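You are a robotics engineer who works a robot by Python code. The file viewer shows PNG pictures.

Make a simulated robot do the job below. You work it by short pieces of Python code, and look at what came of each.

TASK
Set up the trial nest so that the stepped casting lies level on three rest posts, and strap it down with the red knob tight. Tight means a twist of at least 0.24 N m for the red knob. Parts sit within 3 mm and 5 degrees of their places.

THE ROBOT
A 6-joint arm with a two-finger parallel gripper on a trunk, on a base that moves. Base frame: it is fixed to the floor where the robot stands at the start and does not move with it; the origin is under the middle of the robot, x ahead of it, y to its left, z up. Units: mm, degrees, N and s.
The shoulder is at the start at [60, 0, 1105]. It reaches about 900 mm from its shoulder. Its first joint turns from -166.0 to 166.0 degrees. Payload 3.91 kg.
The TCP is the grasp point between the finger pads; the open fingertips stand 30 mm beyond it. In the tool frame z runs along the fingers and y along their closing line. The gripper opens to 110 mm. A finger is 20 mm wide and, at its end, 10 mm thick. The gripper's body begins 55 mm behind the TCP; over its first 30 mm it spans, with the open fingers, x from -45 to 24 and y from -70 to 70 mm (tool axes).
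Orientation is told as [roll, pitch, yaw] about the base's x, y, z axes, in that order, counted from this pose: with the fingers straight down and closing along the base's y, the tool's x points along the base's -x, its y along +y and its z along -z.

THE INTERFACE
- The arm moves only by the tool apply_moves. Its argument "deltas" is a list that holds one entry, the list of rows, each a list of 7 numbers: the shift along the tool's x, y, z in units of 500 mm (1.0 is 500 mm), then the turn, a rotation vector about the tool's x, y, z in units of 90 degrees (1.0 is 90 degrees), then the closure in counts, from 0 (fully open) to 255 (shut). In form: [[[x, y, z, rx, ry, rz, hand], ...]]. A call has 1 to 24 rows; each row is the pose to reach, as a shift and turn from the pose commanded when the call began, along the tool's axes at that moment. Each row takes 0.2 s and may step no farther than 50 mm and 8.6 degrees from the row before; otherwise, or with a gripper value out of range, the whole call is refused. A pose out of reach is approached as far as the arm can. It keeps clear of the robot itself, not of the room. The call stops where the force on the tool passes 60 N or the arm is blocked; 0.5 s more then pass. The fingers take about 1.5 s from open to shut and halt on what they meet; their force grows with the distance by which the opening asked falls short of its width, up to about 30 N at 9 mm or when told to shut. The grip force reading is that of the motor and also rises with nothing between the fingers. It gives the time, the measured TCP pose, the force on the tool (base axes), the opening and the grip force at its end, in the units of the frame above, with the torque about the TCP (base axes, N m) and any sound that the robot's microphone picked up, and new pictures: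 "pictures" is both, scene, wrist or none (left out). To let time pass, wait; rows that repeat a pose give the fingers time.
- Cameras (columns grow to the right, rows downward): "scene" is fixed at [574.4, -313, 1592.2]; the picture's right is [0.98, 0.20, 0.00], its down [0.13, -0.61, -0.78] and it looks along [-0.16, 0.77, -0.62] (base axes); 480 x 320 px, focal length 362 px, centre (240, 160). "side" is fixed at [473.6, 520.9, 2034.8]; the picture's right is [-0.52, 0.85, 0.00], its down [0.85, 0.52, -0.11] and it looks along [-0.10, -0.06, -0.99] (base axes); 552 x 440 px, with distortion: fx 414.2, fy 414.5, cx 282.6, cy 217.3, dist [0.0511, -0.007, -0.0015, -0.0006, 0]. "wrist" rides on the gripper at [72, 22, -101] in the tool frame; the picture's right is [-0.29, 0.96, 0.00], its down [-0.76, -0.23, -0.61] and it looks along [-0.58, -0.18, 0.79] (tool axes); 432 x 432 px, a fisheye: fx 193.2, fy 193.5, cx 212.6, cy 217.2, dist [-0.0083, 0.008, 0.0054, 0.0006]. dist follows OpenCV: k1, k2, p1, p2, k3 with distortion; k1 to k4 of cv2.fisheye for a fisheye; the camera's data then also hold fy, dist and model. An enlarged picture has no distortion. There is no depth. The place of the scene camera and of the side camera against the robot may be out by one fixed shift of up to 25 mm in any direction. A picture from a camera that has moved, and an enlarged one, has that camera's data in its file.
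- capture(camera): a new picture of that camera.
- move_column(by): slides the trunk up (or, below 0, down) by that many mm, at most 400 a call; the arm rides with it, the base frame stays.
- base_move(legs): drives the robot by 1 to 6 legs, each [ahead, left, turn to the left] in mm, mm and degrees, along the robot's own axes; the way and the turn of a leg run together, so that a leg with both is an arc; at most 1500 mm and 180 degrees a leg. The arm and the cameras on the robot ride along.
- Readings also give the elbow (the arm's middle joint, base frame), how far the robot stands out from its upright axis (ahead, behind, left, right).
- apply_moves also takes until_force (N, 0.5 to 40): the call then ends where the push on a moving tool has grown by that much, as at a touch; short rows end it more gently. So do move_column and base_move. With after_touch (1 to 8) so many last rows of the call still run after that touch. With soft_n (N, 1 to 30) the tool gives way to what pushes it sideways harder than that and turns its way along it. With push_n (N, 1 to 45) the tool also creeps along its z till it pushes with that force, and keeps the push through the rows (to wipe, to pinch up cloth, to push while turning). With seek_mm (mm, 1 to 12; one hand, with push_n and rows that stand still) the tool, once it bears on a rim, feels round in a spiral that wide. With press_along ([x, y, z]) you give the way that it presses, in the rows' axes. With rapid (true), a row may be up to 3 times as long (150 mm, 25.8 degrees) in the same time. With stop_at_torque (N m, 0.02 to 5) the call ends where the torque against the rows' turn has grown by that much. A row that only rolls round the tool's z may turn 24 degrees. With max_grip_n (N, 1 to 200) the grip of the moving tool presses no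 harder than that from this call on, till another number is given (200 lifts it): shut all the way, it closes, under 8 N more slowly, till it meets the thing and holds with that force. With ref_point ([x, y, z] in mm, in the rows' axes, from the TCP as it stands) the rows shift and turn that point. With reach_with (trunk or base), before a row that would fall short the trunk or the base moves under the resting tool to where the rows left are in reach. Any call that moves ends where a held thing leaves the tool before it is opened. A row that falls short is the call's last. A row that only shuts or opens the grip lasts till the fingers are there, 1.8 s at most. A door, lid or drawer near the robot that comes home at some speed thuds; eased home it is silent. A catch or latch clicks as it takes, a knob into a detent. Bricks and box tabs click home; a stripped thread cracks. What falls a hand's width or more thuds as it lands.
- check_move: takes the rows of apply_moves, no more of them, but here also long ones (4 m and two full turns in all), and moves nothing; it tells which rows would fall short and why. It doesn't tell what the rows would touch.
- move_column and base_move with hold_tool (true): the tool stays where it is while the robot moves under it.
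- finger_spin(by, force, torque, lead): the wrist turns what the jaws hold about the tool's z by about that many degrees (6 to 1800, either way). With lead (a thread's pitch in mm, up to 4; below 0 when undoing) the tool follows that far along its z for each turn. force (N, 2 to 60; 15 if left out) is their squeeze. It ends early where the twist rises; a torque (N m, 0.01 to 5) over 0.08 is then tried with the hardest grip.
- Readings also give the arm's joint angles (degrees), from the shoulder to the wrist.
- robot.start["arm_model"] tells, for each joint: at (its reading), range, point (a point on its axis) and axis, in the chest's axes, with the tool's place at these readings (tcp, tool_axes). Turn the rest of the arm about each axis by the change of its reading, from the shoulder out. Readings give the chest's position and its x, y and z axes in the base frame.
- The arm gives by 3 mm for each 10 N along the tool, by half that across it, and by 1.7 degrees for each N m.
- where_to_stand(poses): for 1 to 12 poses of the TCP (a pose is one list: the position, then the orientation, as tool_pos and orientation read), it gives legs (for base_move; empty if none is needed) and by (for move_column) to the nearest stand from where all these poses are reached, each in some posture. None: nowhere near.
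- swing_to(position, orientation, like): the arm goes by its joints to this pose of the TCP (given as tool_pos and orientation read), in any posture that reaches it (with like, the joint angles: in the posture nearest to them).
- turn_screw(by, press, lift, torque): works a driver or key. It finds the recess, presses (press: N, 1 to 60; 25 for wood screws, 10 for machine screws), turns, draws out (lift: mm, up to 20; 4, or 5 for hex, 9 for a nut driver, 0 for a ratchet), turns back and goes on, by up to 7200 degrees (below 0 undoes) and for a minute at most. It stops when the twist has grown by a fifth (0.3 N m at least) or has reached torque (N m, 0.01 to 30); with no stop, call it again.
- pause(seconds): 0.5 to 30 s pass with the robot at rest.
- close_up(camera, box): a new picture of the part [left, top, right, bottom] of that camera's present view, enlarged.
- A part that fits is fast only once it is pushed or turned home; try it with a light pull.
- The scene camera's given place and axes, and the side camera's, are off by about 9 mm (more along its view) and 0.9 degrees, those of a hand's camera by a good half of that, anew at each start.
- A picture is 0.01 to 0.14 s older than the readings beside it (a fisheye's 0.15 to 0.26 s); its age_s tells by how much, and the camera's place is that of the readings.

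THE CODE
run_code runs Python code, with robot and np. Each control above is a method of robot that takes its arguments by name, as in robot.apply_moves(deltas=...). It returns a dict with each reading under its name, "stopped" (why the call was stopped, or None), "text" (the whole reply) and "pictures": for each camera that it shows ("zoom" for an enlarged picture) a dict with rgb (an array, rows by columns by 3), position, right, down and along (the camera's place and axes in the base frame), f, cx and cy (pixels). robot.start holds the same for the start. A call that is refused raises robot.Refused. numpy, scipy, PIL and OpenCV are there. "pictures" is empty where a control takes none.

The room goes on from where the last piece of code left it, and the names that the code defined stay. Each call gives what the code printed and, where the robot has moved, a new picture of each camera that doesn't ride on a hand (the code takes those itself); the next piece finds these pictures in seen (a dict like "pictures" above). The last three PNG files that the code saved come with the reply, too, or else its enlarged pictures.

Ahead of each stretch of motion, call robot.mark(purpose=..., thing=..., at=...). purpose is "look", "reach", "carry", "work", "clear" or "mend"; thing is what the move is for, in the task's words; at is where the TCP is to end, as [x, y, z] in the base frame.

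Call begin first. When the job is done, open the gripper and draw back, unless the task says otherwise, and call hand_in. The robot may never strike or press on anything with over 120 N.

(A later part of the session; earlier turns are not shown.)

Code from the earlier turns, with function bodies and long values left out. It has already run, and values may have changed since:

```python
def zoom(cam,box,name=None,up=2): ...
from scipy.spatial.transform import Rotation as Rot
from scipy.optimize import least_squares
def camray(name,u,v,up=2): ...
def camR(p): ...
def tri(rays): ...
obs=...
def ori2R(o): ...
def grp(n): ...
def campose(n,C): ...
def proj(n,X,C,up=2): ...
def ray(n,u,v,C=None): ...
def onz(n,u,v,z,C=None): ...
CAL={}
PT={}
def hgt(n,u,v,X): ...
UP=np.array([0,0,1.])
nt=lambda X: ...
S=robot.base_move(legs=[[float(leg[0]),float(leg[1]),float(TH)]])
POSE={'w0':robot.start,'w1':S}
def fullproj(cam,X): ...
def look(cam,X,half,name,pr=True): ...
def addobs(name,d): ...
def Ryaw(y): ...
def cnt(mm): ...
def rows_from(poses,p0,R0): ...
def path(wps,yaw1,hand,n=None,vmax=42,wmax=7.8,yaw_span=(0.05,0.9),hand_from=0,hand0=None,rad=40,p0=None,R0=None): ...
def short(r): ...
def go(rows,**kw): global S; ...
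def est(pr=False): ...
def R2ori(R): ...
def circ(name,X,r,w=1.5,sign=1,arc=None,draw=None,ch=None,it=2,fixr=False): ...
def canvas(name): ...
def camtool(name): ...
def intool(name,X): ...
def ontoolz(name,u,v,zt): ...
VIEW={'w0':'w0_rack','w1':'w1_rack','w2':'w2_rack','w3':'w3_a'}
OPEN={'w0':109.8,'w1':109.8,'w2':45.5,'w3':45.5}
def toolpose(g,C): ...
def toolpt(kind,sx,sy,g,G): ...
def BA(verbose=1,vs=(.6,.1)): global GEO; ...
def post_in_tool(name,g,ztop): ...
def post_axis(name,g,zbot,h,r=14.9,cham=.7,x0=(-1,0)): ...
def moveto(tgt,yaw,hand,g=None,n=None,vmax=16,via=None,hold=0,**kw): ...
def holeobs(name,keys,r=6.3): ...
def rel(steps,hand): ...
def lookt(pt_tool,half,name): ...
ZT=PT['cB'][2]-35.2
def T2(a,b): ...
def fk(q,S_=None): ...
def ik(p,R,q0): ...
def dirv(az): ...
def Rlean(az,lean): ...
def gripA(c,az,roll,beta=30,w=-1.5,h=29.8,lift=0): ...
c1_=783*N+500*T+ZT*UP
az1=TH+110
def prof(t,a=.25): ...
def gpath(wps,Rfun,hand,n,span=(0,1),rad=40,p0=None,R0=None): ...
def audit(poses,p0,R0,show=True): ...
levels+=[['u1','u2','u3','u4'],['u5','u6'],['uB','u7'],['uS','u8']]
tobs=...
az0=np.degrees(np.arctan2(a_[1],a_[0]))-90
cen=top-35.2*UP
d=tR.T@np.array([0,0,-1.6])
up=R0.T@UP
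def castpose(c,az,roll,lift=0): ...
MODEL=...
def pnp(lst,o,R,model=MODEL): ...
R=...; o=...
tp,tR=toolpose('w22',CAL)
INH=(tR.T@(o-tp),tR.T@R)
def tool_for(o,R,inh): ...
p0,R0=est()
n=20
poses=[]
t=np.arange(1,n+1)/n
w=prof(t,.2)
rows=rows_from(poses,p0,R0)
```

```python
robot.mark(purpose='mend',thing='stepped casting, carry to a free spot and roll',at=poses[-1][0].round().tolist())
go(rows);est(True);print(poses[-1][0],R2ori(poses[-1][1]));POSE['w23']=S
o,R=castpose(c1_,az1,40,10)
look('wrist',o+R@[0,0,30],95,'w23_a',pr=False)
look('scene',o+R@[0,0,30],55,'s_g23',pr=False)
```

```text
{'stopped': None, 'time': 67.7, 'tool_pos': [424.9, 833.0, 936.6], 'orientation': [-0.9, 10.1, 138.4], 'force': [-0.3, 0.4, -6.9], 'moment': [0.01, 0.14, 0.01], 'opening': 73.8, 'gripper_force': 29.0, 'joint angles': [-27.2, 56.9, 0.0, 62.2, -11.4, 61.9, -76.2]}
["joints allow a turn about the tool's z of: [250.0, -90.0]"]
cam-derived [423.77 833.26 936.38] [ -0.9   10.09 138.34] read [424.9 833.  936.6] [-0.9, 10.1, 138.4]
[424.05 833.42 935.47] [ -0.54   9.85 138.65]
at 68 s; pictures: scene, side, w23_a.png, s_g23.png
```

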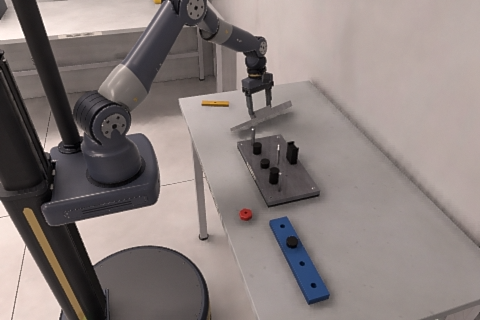

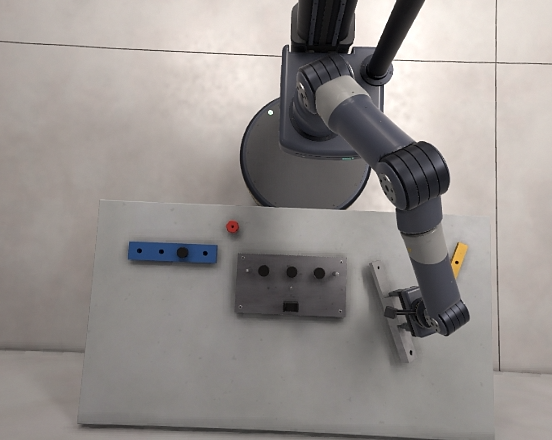

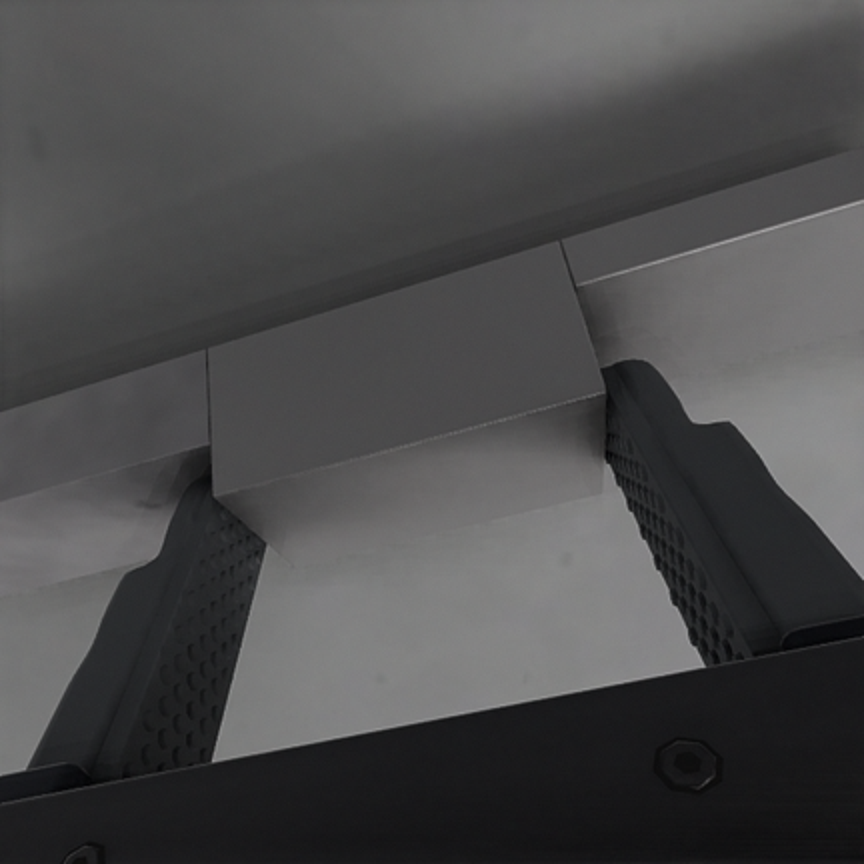

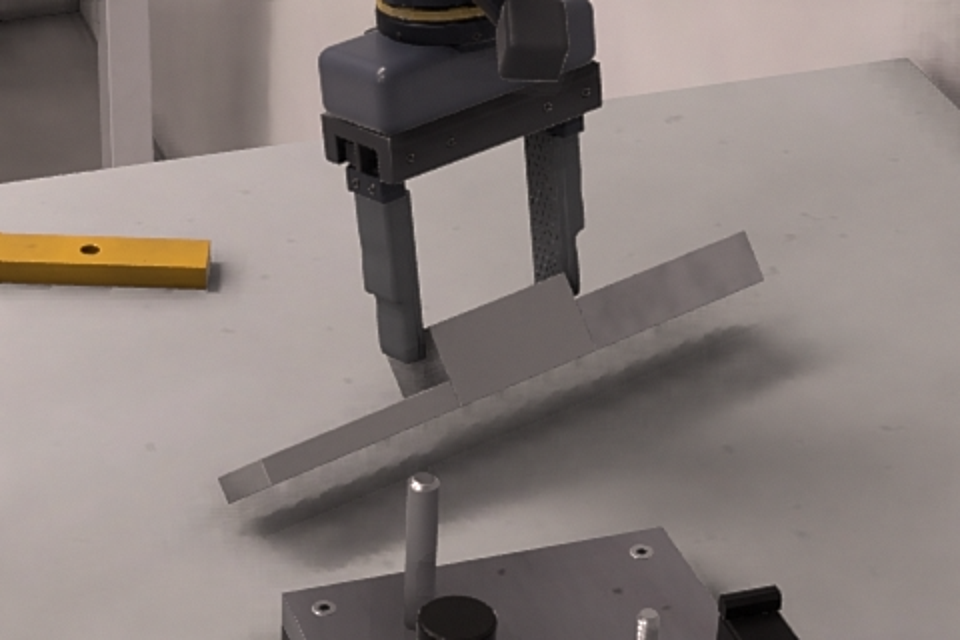

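```python
p0,R0=est()
n=9;poses=[];t=np.arange(1,n+1)/n;w=prof(t,.2)
for wi in w:
    poses.append(tool_for(*castpose(c1_,az1,40+50*wi,10-5*wi),INH)+(255,))
rows=rows_from(poses,p0,R0);audit(poses,p0,R0,False)
pe,Re=poses[-1][:2]
print('clear',[round((pe+Re@np.array(x))[2]-ZT) for x in[(-10,45,30),(-45,20,-55),(-24,57,-55),(-45,0,-105),(-60,0,-205)]])
robot.mark(purpose='mend',thing='stepped casting, roll onto its side',at=(pe-5*UP).round().tolist())
go(rows);est(True);print(pe,R2ori(Re));POSE['w24']=S
o,R=castpose(c1_,az1,90,5)
look('wrist',o+R@[0,0,30],95,'w24_a',pr=False)
look('scene',o+R@[0,0,50],55,'s_g24',pr=False)
```

```text
max step 8.366357645409593 6.944444444444475
clear [17, 30, 48, 55, 93]
{'stopped': None, 'time': 69.7, 'tool_pos': [389.2, 864.3, 903.2], 'orientation': [-1.2, 59.5, 138.2], 'force': [0.8, 0.2, -5.8], 'moment': [0.12, 0.27, 0.04], 'opening': 73.8, 'gripper_force': 29.5, 'joint angles': [-44.6, 78.3, 0.0, 43.0, -51.7, 92.3, -50.4]}
["joints allow a turn about the tool's z of: [220.0, -120.0]"]
cam-derived [389.3  864.92 901.71] [ -1.12  59.47 138.3 ] read [389.2 864.3 903.2] [-1.2, 59.5, 138.2]
[388.54 864.41 902.37] [ -0.88  59.85 138.43]
at 70 s; pictures: scene, side, w24_a.png, s_g24.png
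```

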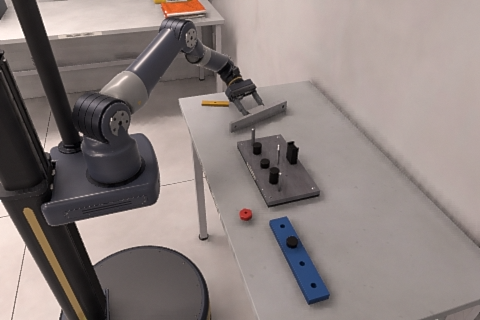

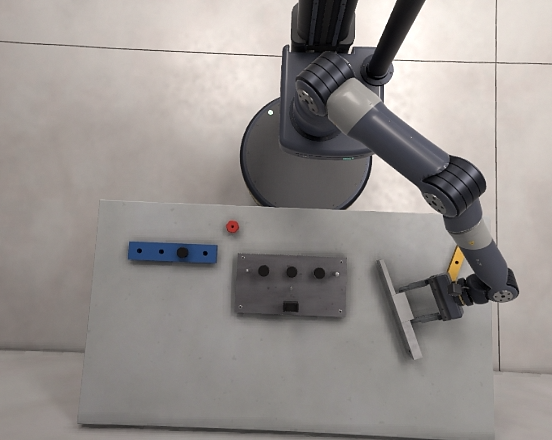

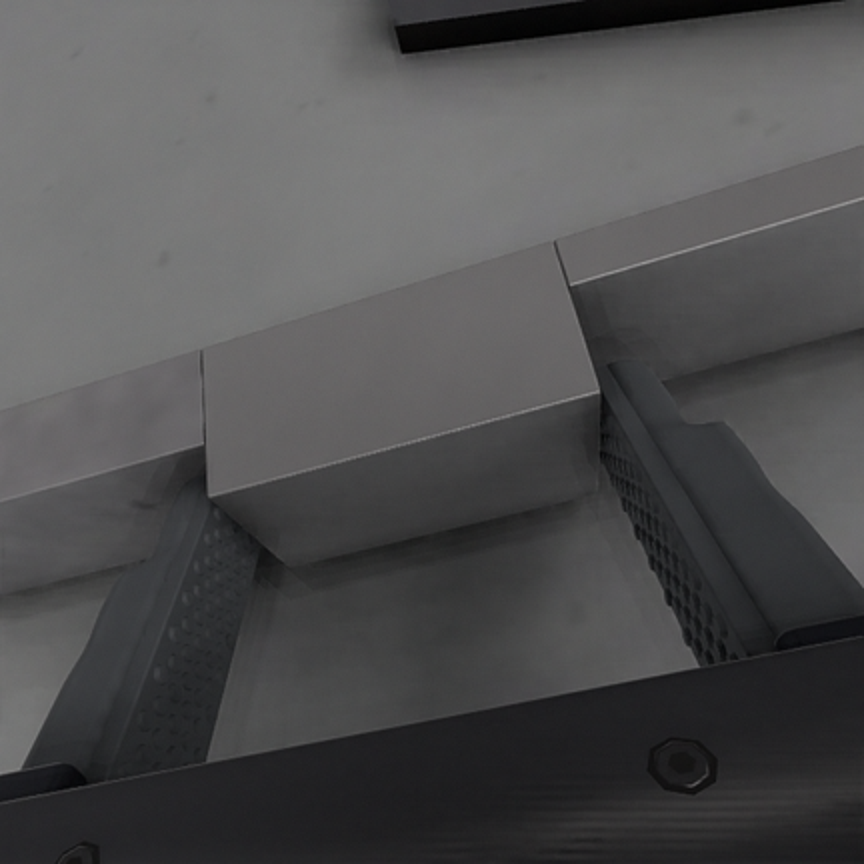

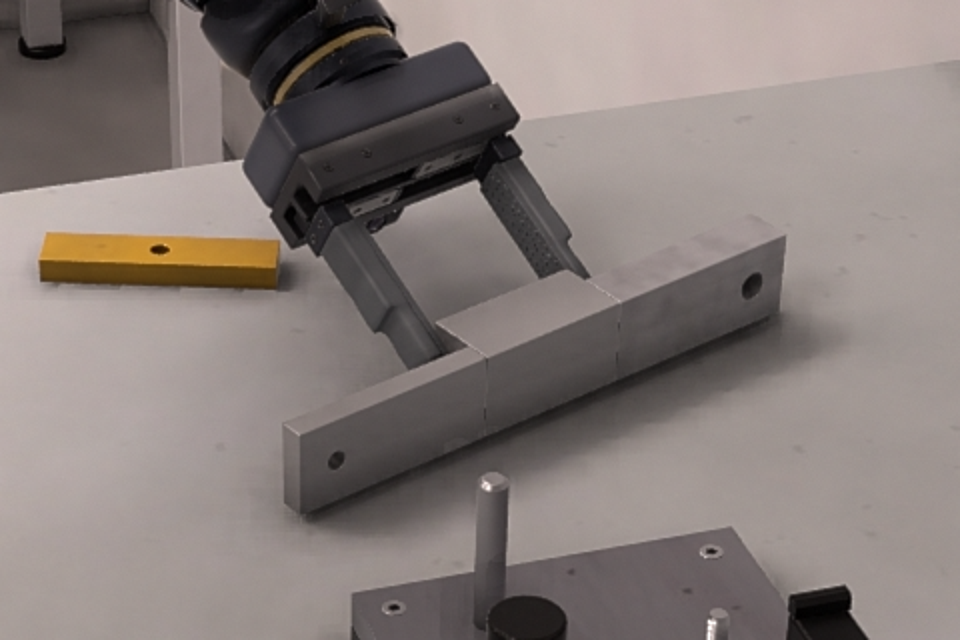

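```python
p0,R0=est();dn=R0.T@(-UP)
go(rel([dn*x for x in(1.5,3,4.5,6,7.5,9)],255),until_force=6)
est(True)
```

```text
{'stopped': "stopped in row 6: the force on the tool changed by as much as was asked; the commanded pose now lies on the row's line, as far along as the tool got", 'time': 71.4, 'tool_pos': [389.1, 864.6, 897.5], 'orientation': [-0.2, 59.9, 139.2], 'force': [-0.4, 1.0, -3.1], 'moment': [-0.25, 0.28, 0.05], 'opening': 73.8, 'gripper_force': 28.9, 'joint angles': [-44.7, 79.4, 0.0, 42.0, -51.9, 92.7, -50.7]}
["joints allow a turn about the tool's z of: [220.0, -120.0]", "stopped in row 6: the force on the tool changed by as much as was asked; the commanded pose now lies on the row's line, as far along as the tool got"]
cam-derived [387.84 864.35 896.85] [ -0.22  59.94 139.21] read [389.1 864.6 897.5] [-0.2, 59.9, 139.2]
at 71 s; pictures: scene, side
```

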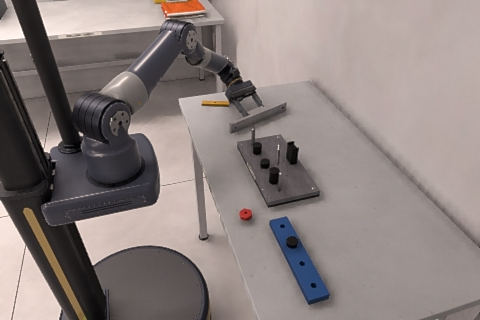

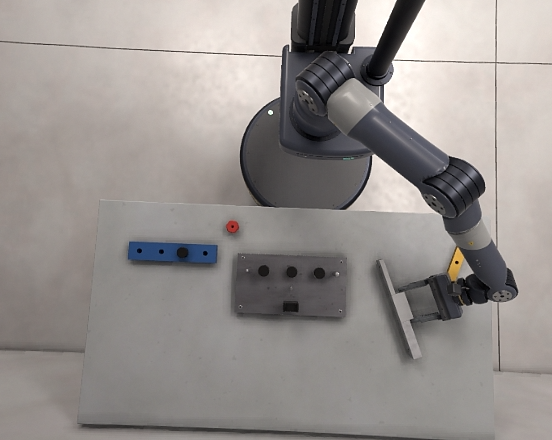

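```python
go(rel([dn*1.0],255)+rel([dn*1.0],cnt(88)))
est(True);POSE['w25']=S
o,R=castpose(c1_,az1,90,0)
look('wrist',o+R@[0,0,30],95,'w25_a',pr=False)
look('scene',o+R@[0,0,30],45,'s_g25',pr=False)
look('side',o+R@[0,0,30],70,'t_g25',pr=False)
```

```text
{'stopped': None, 'time': 72.2, 'tool_pos': [389.5, 864.1, 895.8], 'orientation': [-0.6, 59.6, 138.8], 'force': [-0.2, 0.2, -0.7], 'moment': [-0.01, -0.02, 0.04], 'opening': 87.9, 'gripper_force': 0.0, 'joint angles': [-44.6, 79.3, 0.0, 42.2, -51.7, 92.2, -50.5]}
["joints allow a turn about the tool's z of: [220.0, -120.0]"]
cam-derived [387.36 864.09 894.16] [ -0.59  59.53 138.82] read [389.5 864.1 895.8] [-0.6, 59.6, 138.8]
at 72 s; pictures: scene, side, w25_a.png, s_g25.png, t_g25.png
```

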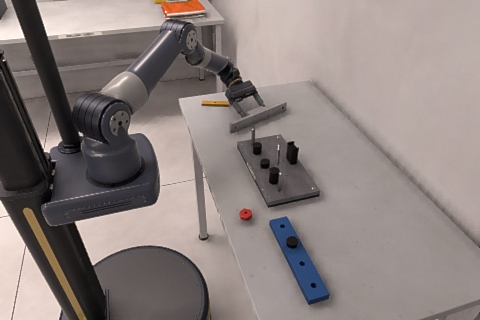

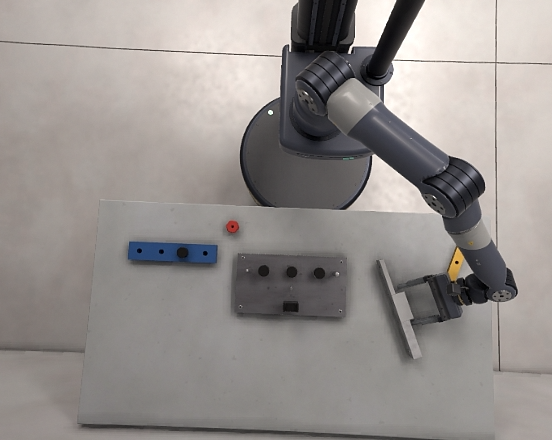

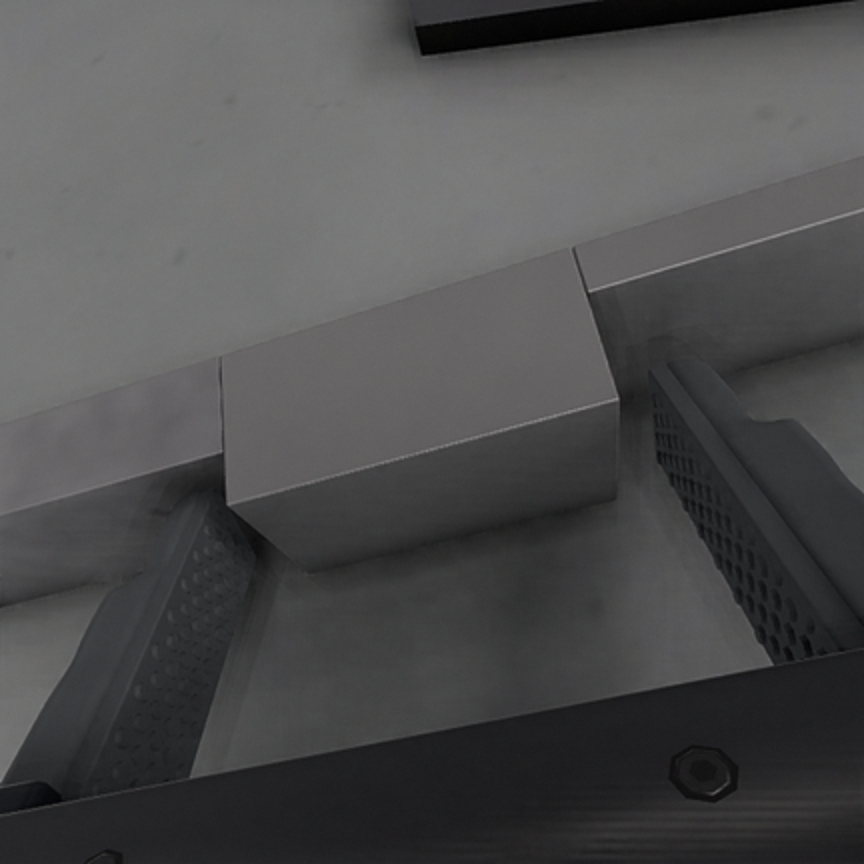

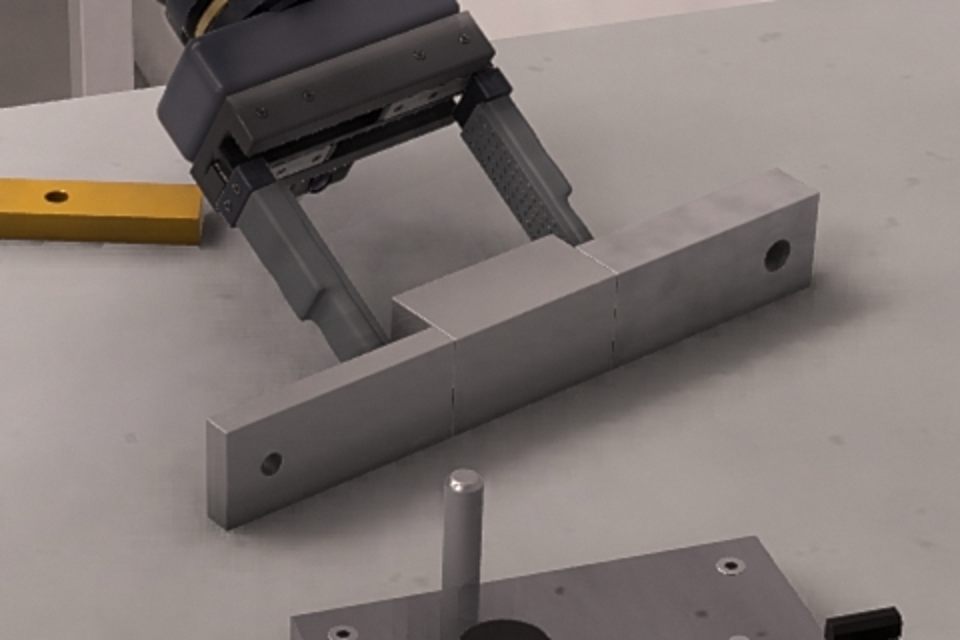

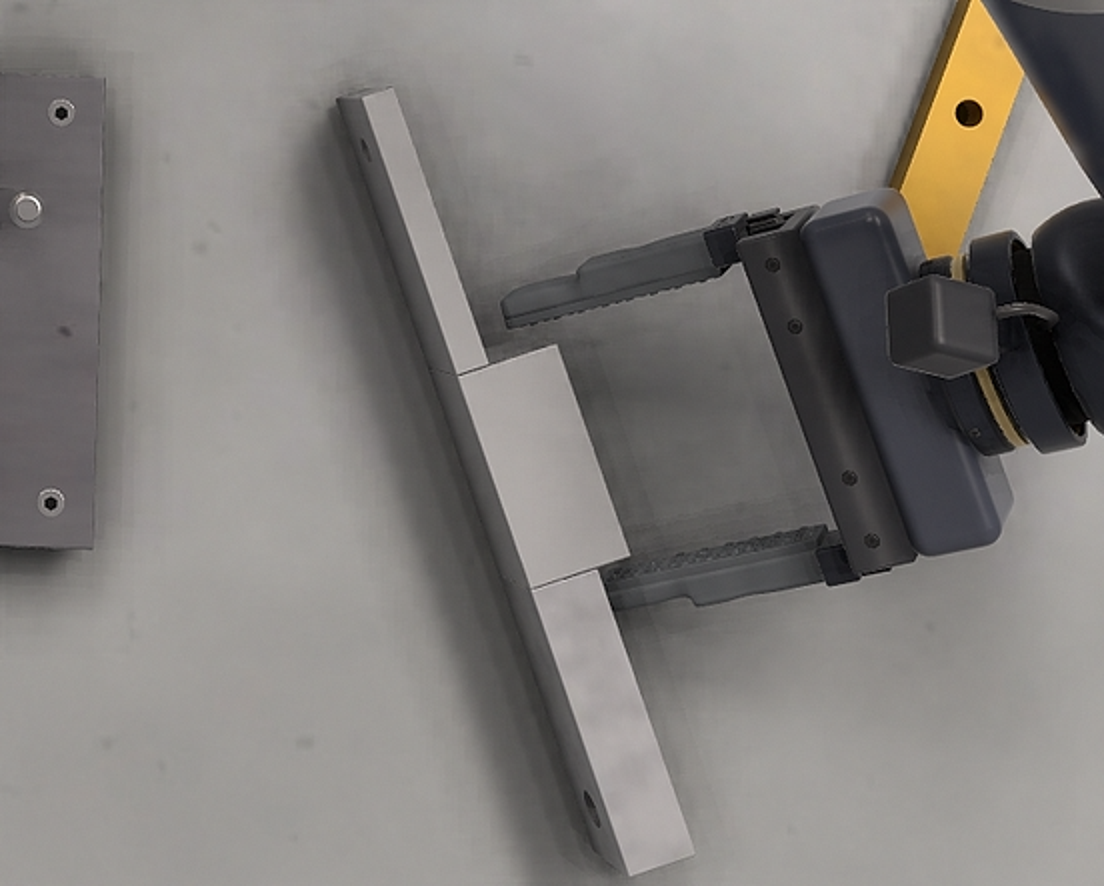

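```python
OPEN['w25']=87.9;VIEW['w25']='w25_a'
for k,o_ in {'v1':[('t_g25',631,556),('s_g25',555,235),('w25_a',229,504)],'v3':[('t_g25',556,344),('s_g25',393,297),('w25_a',619,398)],
 'v5':[('t_g25',533,590),('s_g25',617,273),('w25_a',220,357)],'v6':[('t_g25',459,376),('s_g25',455,339),('w25_a',574,247)],
 'v7':[('t_g25',597,570),('w25_a',223,452)],'v8':[('t_g25',487,363),('w25_a',590,291)],
 'vS':[('t_g25',362,96),('s_g25',228,434)],'vB':[('t_g25',632,876),('s_g25',819,193)]}.items(): obs[k]=o_
levels+=[['v1','v3','v5','v6','v7','v8','vS','vB']]
tobs+=[('t_g25','w25','o',1,1,772,264),('t_g25','w25','i',1,1,795,326),('t_g25','w25','i',1,-1,850,478),('t_g25','w25','o',1,-1,872,541),
('s_g25','w25','o',1,1,262,112),('s_g25','w25','i',1,1,308,96),('s_g25','w25','i',1,-1,419,55),('s_g25','w25','o',1,-1,465,39)]
s=BA(0,vs=(.8,.13));print(CAL['w'],CAL['w25'],s.cost)
for k in['v1','v3','v5','v6','v7','v8','vS','vB']:print(k,PT[k])
a_=PT['vS']-PT['vB'];a_[2]=0;a_/=np.linalg.norm(a_);az2=np.degrees(np.arctan2(a_[1],a_[0]))-90;r2=dirv(az2)
f=(PT['v5']+PT['v6'])/2;c2=f-20*r2-39.8*UP;print(az2,az1,c2,c1_,PT['strap'][2]-11.3)
oS,RS=castpose(c2,az2,90)
tp,tR=toolpose('w25',CAL);print('inner corners',[RS.T@(tp+tR@np.array([10,y,30])-oS) for y in(-44,44)])
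```

```text
[-3.66 -1.2   6.51 -0.33  0.24 -0.1 ] [ 0.69  0.01  1.27 -0.01 -0.12  0.05] 121.06295361963684
v1 [426.92 879.86 899.68]
v3 [379.02 824.22 899.74]
v5 [453.41 857.51 899.75]
v6 [405.15 801.44 899.75]
v7 [436.36 872.6  899.68]
v8 [396.57 807.79 899.66]
vS [341.5 726.8 899.7]
vB [517.03 931.38 899.68]
-220.62844884627384 138.8819697784382 [444.46 816.45 859.95] [444.1  816.   860.88] 860.8368169965644
inner corners [array([ -9.33, -43.67,  22.73]), array([-8.76, 44.33, 22.72])]
at 72 s; pictures: none, as the robot has not moved
```

```python
az2%=360
def tool_corner(w,h,lean,oS,RS,az):
    R=Rlean(az,lean);X=oS+RS@np.array([w,0,h]);return X-R@np.array([10,0,30]),R
p0,R0=toolpose('w25',CAL)
n=11;t=np.arange(1,n+1)/n;w=prof(t,.2);poses=[]
E=Rot.from_matrix(R0@Rlean(az2,59.5).T).as_rotvec()
for ti,wi in zip(t,w):
    hh=np.interp(ti,[0,.1,.3,.7,1],[22.7,25,28.5,29,27.2]);ww=np.interp(wi,[0,.5,1],[-9,-10,-6.3])
    p,R=tool_corner(ww,hh,59.5-66.5*wi,oS,RS,az2)
    poses.append((p,Rot.from_rotvec(E*(1-wi)*.7+E*.3).as_matrix()@R,cnt(88)))
rows=rows_from(poses,p0,R0);audit(poses,p0,R0,False)
robot.mark(purpose='mend',thing='stepped casting, new grip for the second roll',at=poses[-1][0].round().tolist())
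go(rows);est(True);print(poses[-1][0],R2ori(poses[-1][1]));POSE['w26']=S;VIEW['w26']='w26_a';OPEN['w26']=S['opening']
look('wrist',oS+RS@[-15,0,25],95,'w26_a')
look('scene',oS+RS@[-20,0,30],35,'s_g26',pr=False)
```

```text
max step 4.431724794490537 7.566994000558168
{'stopped': None, 'time': 74.8, 'tool_pos': [403.9, 850.9, 918.0], 'orientation': [-0.2, -6.8, 139.3], 'force': [0.5, -0.9, 0.1], 'moment': [0.01, -0.03, -0.01], 'opening': 87.9, 'gripper_force': 0.0, 'joint angles': [-23.9, 58.5, 0.0, 62.6, 8.0, 58.4, -90.1]}
["joints allow a turn about the tool's z of: [260.0, -80.0]"]
cam-derived [404.23 851.97 917.03] [ -0.22  -6.8  139.31] read [403.9 850.9 918. ] [-0.2, -6.8, 139.3]
[403.88 851.27 917.25] [ -0.11  -6.96 139.39]
w26_a {'strap': [717, 784], 'st1': [847, 793], 'st2': [798, 823], 'st3': [577, 773], 'st4': [618, 736], 'cS': [357, 830], 'c3': [423, 849], 'c4': [312, 859], 'c5': [297, 400], 'c6': [77, 431], 'c7': [373, 673], 'c8': [220, 690], 'u3': [30, 752], 'uS': [132, 817], 'u6': [75, 660], 'u8': [63, 686], 'v1': [272, 581], 'v3': [631, 492], 'v5': [182, 441], 'v6': [615, 312], 'v7': [242, 540], 'v8': [626, 374]}
at 75 s; pictures: scene, side, w26_a.png, s_g26.png
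```

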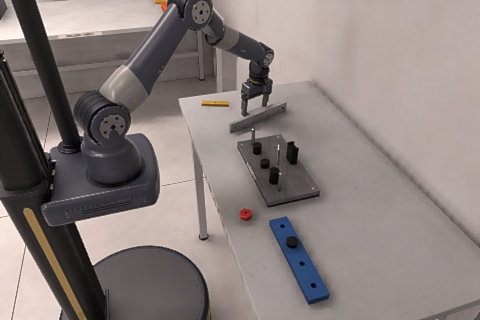

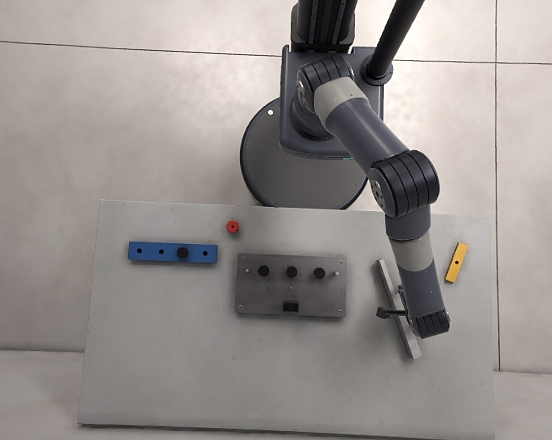

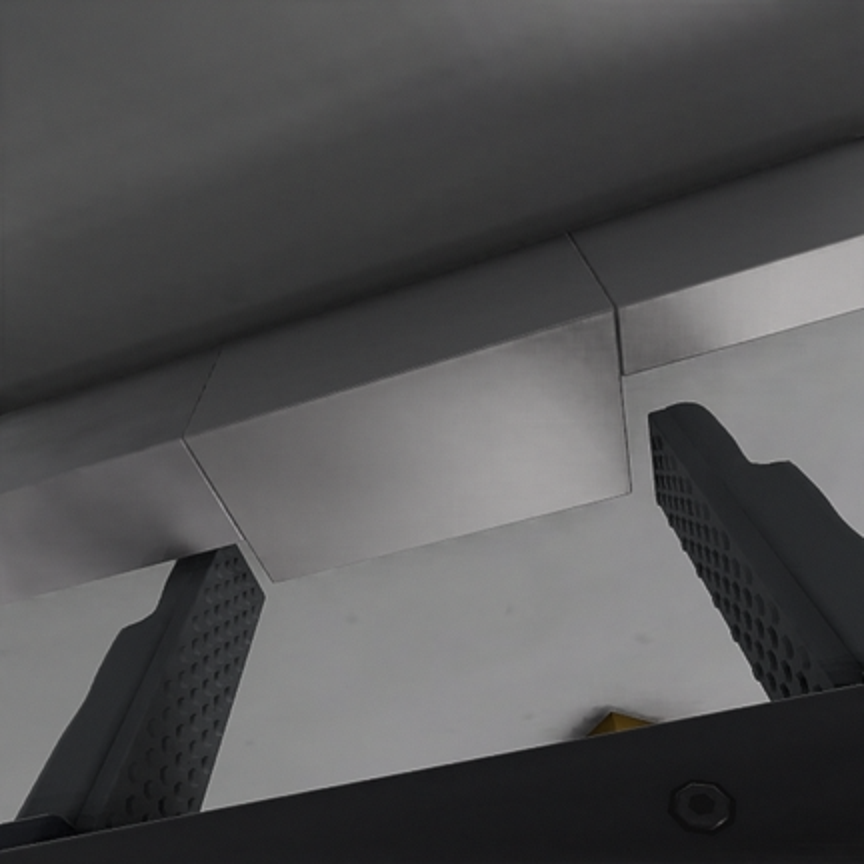

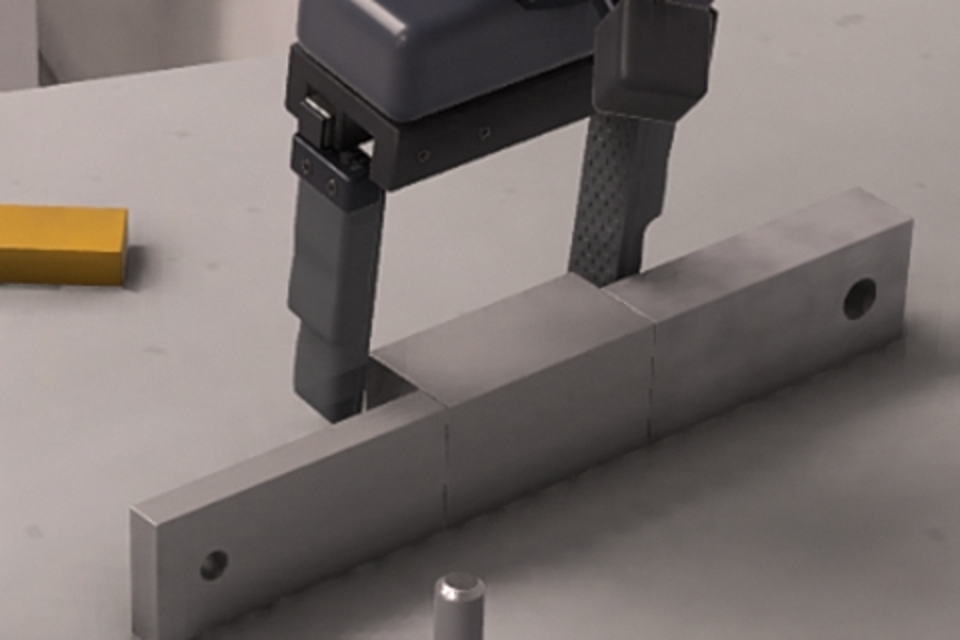

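```python
addobs('w26_a',{'v1':(272,583),'v3':(630,493),'v5':(183,438),'v6':(615,307),'v8':(623,375)})
tobs+=[('s_g26','w26','o',1,1,423,156),('s_g26','w26','i',1,1,485,132)]
s=BA(0,vs=(.8,.13));print(CAL['w26'],s.cost)
a_=PT['vS']-PT['vB'];a_[2]=0;a_/=np.linalg.norm(a_);az2=(np.degrees(np.arctan2(a_[1],a_[0]))-90)%360;r2=dirv(az2)
f=(PT['v5']+PT['v6'])/2;c2=f-20*r2-39.6*UP;oS,RS=castpose(c2,az2,90)
tp,tR=toolpose('w26',CAL)
for nm,x in[('inner tip',(10,-44,30)),('outer tip',(-10,-44,30)),('inner edge',(10,-44,16)),('inner tip+',(10,44,30))]:print(nm,RS.T@(tp+tR@np.array(x)-oS))
print('wing h',(RS.T@(PT['v7']-oS)),(RS.T@(PT['v1']-oS)))
INH=(tR.T@(oS-tp),tR.T@RS)
for th_ in(55,60,63):
    pe,Re=tool_for(*castpose(c2,az2,90+th_),INH)
    print(th_,[round((pe+Re@np.array(x))[2]-c2[2],1) for x in[(-10,45,30),(-12,45,10),(-45,20,-55),(-24,57,-55),(-45,0,-105)]],nt(pe+Re@np.array((-45,20,-55))))
print([nt(PT[k]) for k in('st3','st4')])
```

```text
[-0.3  -0.29 -0.03  0.06 -0.05  0.01] 128.12579810825434
inner tip [ -6.14 -44.85  27.58]
outer tip [ -8.51 -44.87  47.43]
inner edge [-20.04 -44.78  25.92]
inner tip+ [-5.68 43.14 27.69]
wing h [-19.56 -37.49  22.9 ] [-19.58 -36.81  34.91]
55 [np.float64(5.8), np.float64(17.6), np.float64(36.5), np.float64(52.0), np.float64(69.9)] [704.9  654.09 896.63]
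60 [np.float64(3.2), np.float64(13.5), np.float64(26.1), np.float64(42.8), np.float64(56.2)] [703.94 656.65 886.3 ]
63 [np.float64(1.5), np.float64(11.0), np.float64(19.8), np.float64(37.2), np.float64(47.7)] [703.52 657.78 880.  ]
[array([701.43, 681.89, 872.18]), array([692.75, 657.86, 872.19])]
at 75 s; pictures: none, as the robot has not moved
```

```python
d=tR.T@(-1.9*r2+0.6*dirv(az2+90))
go(rel([d,d],cnt(88))+rel([d],255),max_grip_n=7)
go(rel([(0,0,0)]*2,255),max_grip_n=200)
est(True);POSE['w27']=S;VIEW['w27']='w27_a';OPEN['w27']=S['opening']
look('wrist',oS+RS@[-15,0,25],95,'w27_a')
look('scene',oS+RS@[-20,0,30],35,'s_g27',pr=False)
```

```text
{'stopped': None, 'time': 76.5, 'tool_pos': [406.1, 849.0, 916.6], 'orientation': [-0.1, -7.1, 139.5], 'force': [-1.9, -0.5, 0.2], 'moment': [0.02, -0.02, 0.0], 'opening': 74.0, 'gripper_force': 8.3, 'joint angles': [-23.6, 58.6, 0.0, 62.6, 8.2, 58.5, -90.6]}
['mean force: [-0.61, -0.13, -0.04]', "joints allow a turn about the tool's z of: [260.0, -80.0]"]
{'stopped': None, 'time': 77.0, 'tool_pos': [406.2, 849.0, 916.6], 'orientation': [-0.1, -7.1, 139.5], 'force': [-0.2, -1.4, 0.0], 'moment': [0.43, -0.35, -0.08], 'opening': 73.9, 'gripper_force': 29.1, 'joint angles': [-23.6, 58.6, 0.0, 62.5, 8.2, 58.5, -90.6]}
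['mean force: [-1.76, -1.0, 0.21]', "joints allow a turn about the tool's z of: [260.0, -80.0]"]
cam-derived [405.05 850.44 915.86] [ -0.08  -7.   139.38] read [406.2 849.  916.6] [-0.1, -7.1, 139.5]
w27_a {'strap': [718, 774], 'st1': [848, 783], 'st2': [799, 813], 'st3': [577, 764], 'st4': [618, 727], 'cS': [356, 822], 'c3': [422, 841], 'c4': [310, 852], 'c5': [295, 396], 'c6': [73, 427], 'c7': [372, 667], 'c8': [217, 684], 'u3': [26, 746], 'uS': [128, 809], 'u6': [70, 652], 'u8': [58, 679], 'v1': [270, 577], 'v3': [632, 487], 'v5': [180, 437], 'v6': [617, 306], 'v7': [240, 535], 'v8': [626, 371]}
at 77 s; pictures: scene, side, w27_a.png, s_g27.png
```

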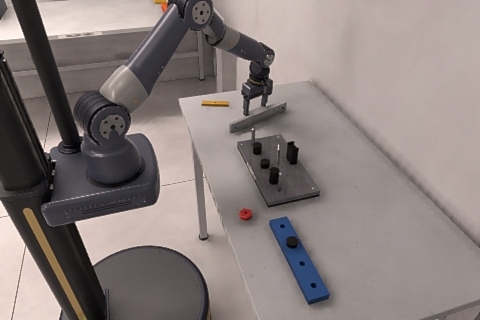

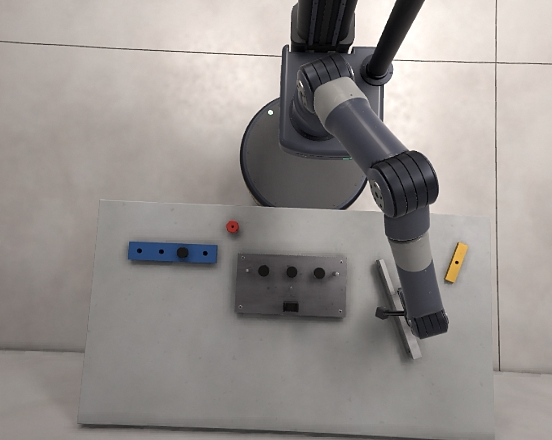

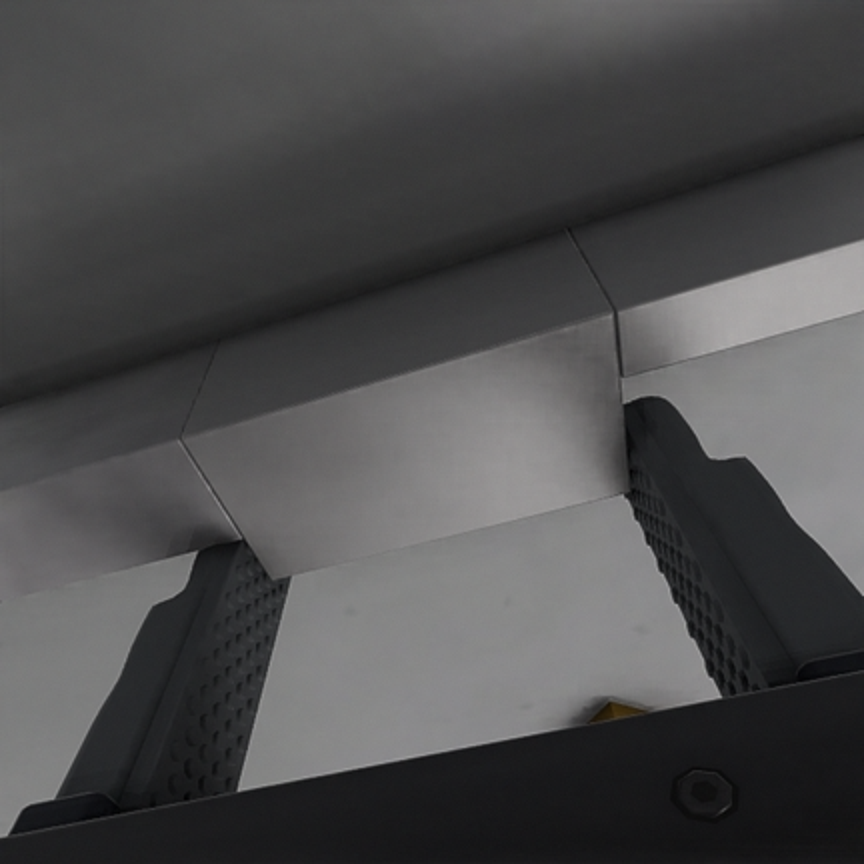

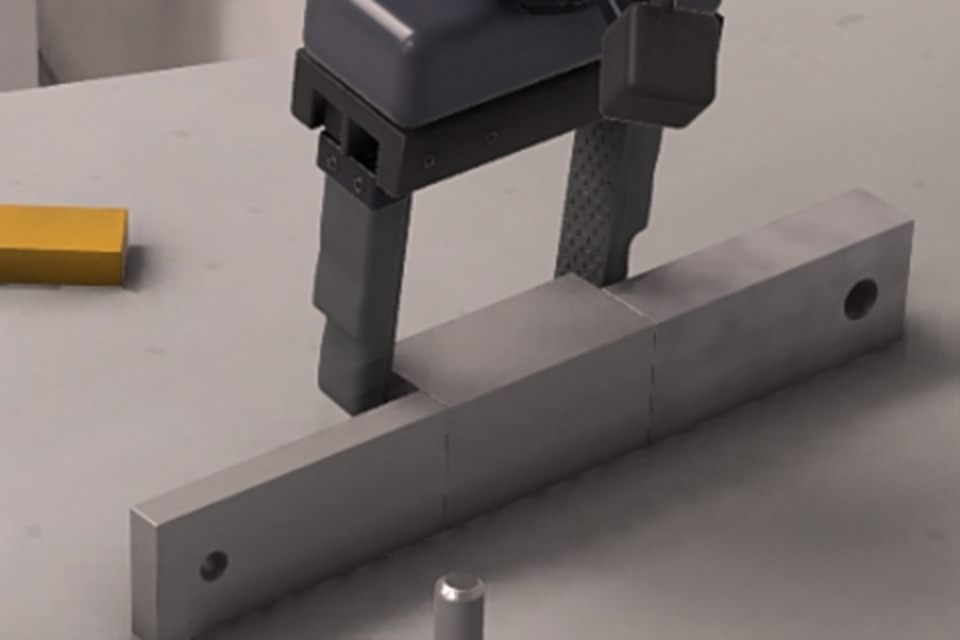

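```python
addobs('w27_a',{'v1':(275,580),'v3':(628,492),'v5':(181,439),'v6':(615,310),'v8':(622,376)})
tobs+=[('s_g27','w27','o',1,1,430,161),('s_g27','w27','i',1,1,491,137)]
s=BA(0,vs=(.8,.13));print(CAL['w27'],s.cost)
f=(PT['v5']+PT['v6'])/2;c2=f-20*r2-39.6*UP;oS,RS=castpose(c2,az2,90)
p0,R0=toolpose('w27',CAL);INH=(R0.T@(oS-p0),R0.T@RS)
print(RS.T@(p0+R0@np.array([10,-37,16])-oS))
n=11;t=np.arange(1,n+1)/n;w=prof(t,.2)
poses=[tool_for(*castpose(c2,az2,90+61*wi,min(2.0,8*ti)-1.0*wi**2),INH)+(255,) for ti,wi in zip(t,w)]
pe,Re=poses[-1][:2];print([round((pe+Re@np.array(x))[2]-c2[2],1) for x in[(-10,45,30),(-45,20,-55)]])
rows=rows_from(poses,p0,R0);audit(poses,p0,R0,False)
robot.mark(purpose='mend',thing='stepped casting, second roll to flat side up',at=pe.round().tolist())
go(rows);est(True);print(pe,R2ori(Re));POSE['w28']=S
o,R=castpose(c2,az2,151)
look('wrist',o+R@[-15,0,25],95,'w28_a',pr=False)
look('scene',o+R@[-20,0,30],45,'s_g28',pr=False)
```

```text
[ 0.51 -0.89  0.52 -0.02 -0.03 -0.01] 132.5971717943793
[-19.17 -37.07  23.41]
[np.float64(5.6), np.float64(27.3)]
max step 6.9197278434451786 6.931818181818209
{'stopped': None, 'time': 80.1, 'tool_pos': [365.9, 883.5, 891.1], 'orientation': [-0.2, 53.7, 139.1], 'force': [-0.3, -0.8, 0.1], 'moment': [0.1, 0.26, -0.02], 'opening': 73.9, 'gripper_force': 29.7, 'joint angles': [-46.0, 79.0, 0.0, 40.0, -46.3, 91.2, -51.5]}
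["joints allow a turn about the tool's z of: [220.0, -120.0]"]
cam-derived [366.29 883.74 891.91] [ -0.26  53.6  139.06] read [365.9 883.5 891.1] [-0.2, 53.7, 139.1]
[366.9  882.75 891.53] [ -0.09  54.04 139.37]
at 80 s; pictures: scene, side, w28_a.png, s_g28.png
```

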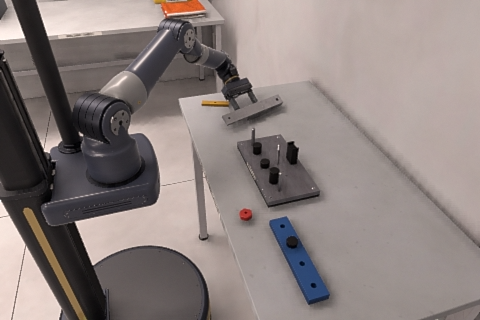

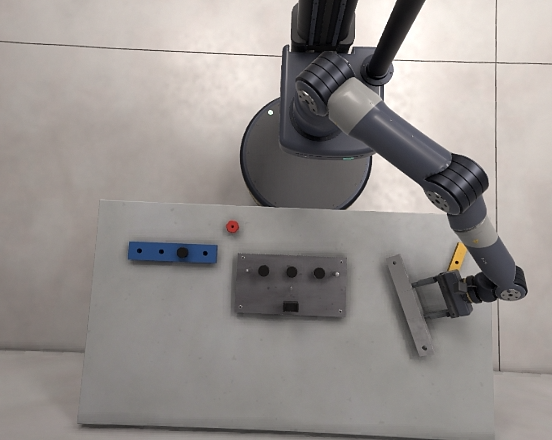

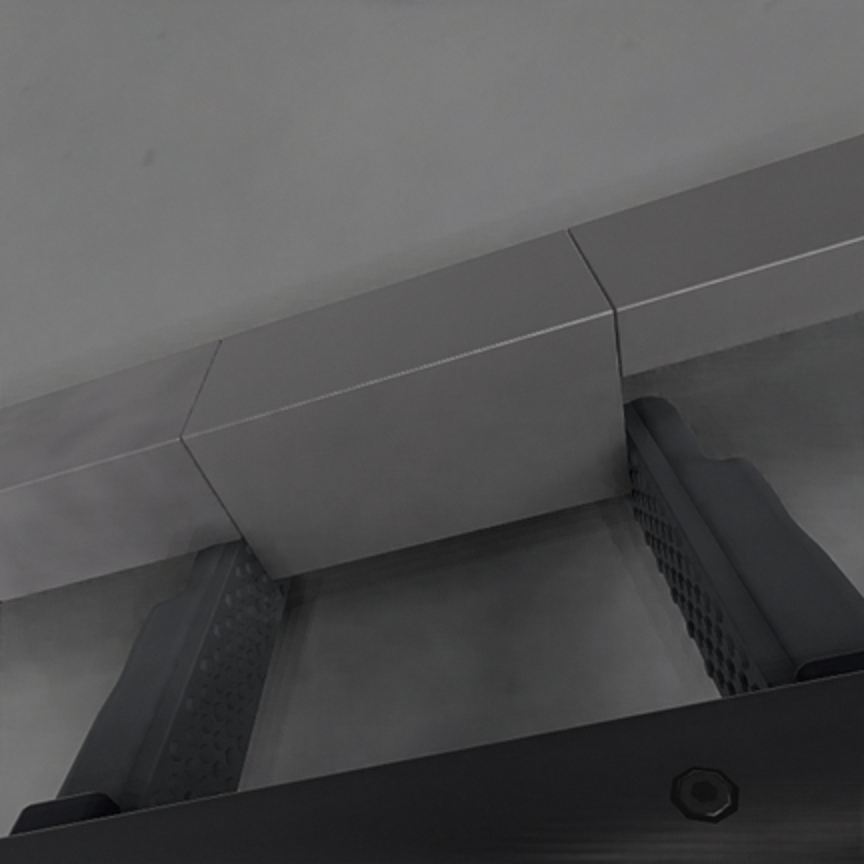

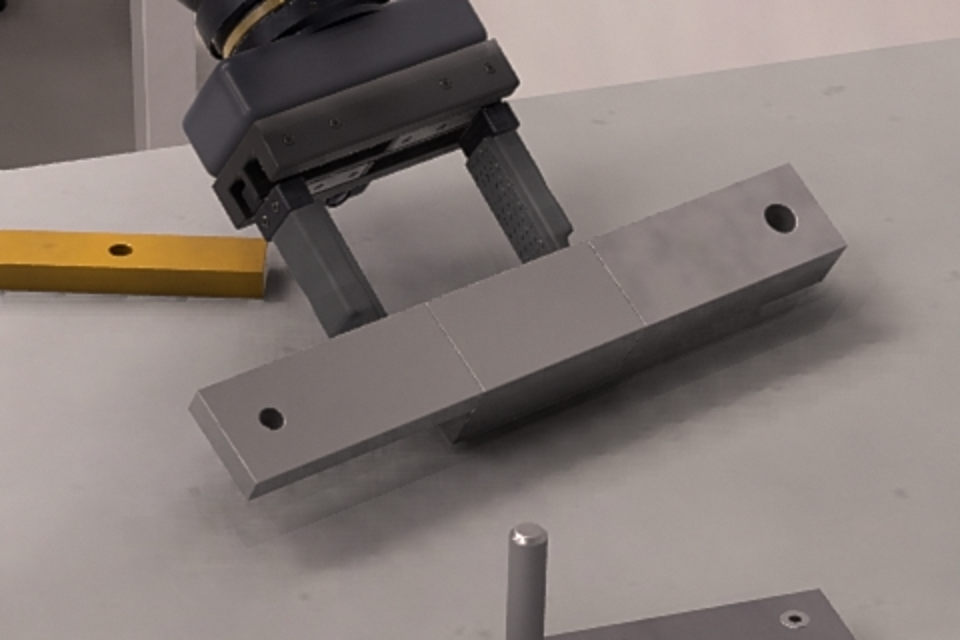

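```python
p0,R0=est();out=R0.T@r2;up=R0.T@UP
robot.mark(purpose='mend',thing='stepped casting, let it down flat side up',at=(p0+28*r2).round().tolist())
go(rel([(0,0,0)],cnt(83))+rel([out*x+up*z for x,z in[(1.5,0),(4,0),(7,0),(10,0),(13,0),(16,0),(19,0),(23,0),(28,1.5),(31,5)]],cnt(83)))
est(True)
o,R=castpose(c2,az2,180)
look('scene',o,45,'s_g29',pr=False)
look('side',o,70,'t_g29',pr=False)
```

```text
{'stopped': None, 'time': 83.9, 'tool_pos': [344.4, 903.1, 896.5], 'orientation': [-0.3, 54.3, 139.0], 'force': [0.6, 0.1, -0.1], 'moment': [0.0, -0.04, -0.02], 'opening': 82.9, 'gripper_force': 0.0, 'joint angles': [-48.6, 81.5, 0.0, 34.0, -45.7, 95.6, -52.5]}
["joints allow a turn about the tool's z of: [220.0, -120.0]"]
cam-derived [343.13 904.16 894.76] [ -0.32  54.25 138.94] read [344.4 903.1 896.5] [-0.3, 54.3, 139.0]
at 84 s; pictures: scene, side, s_g29.png, t_g29.png
```

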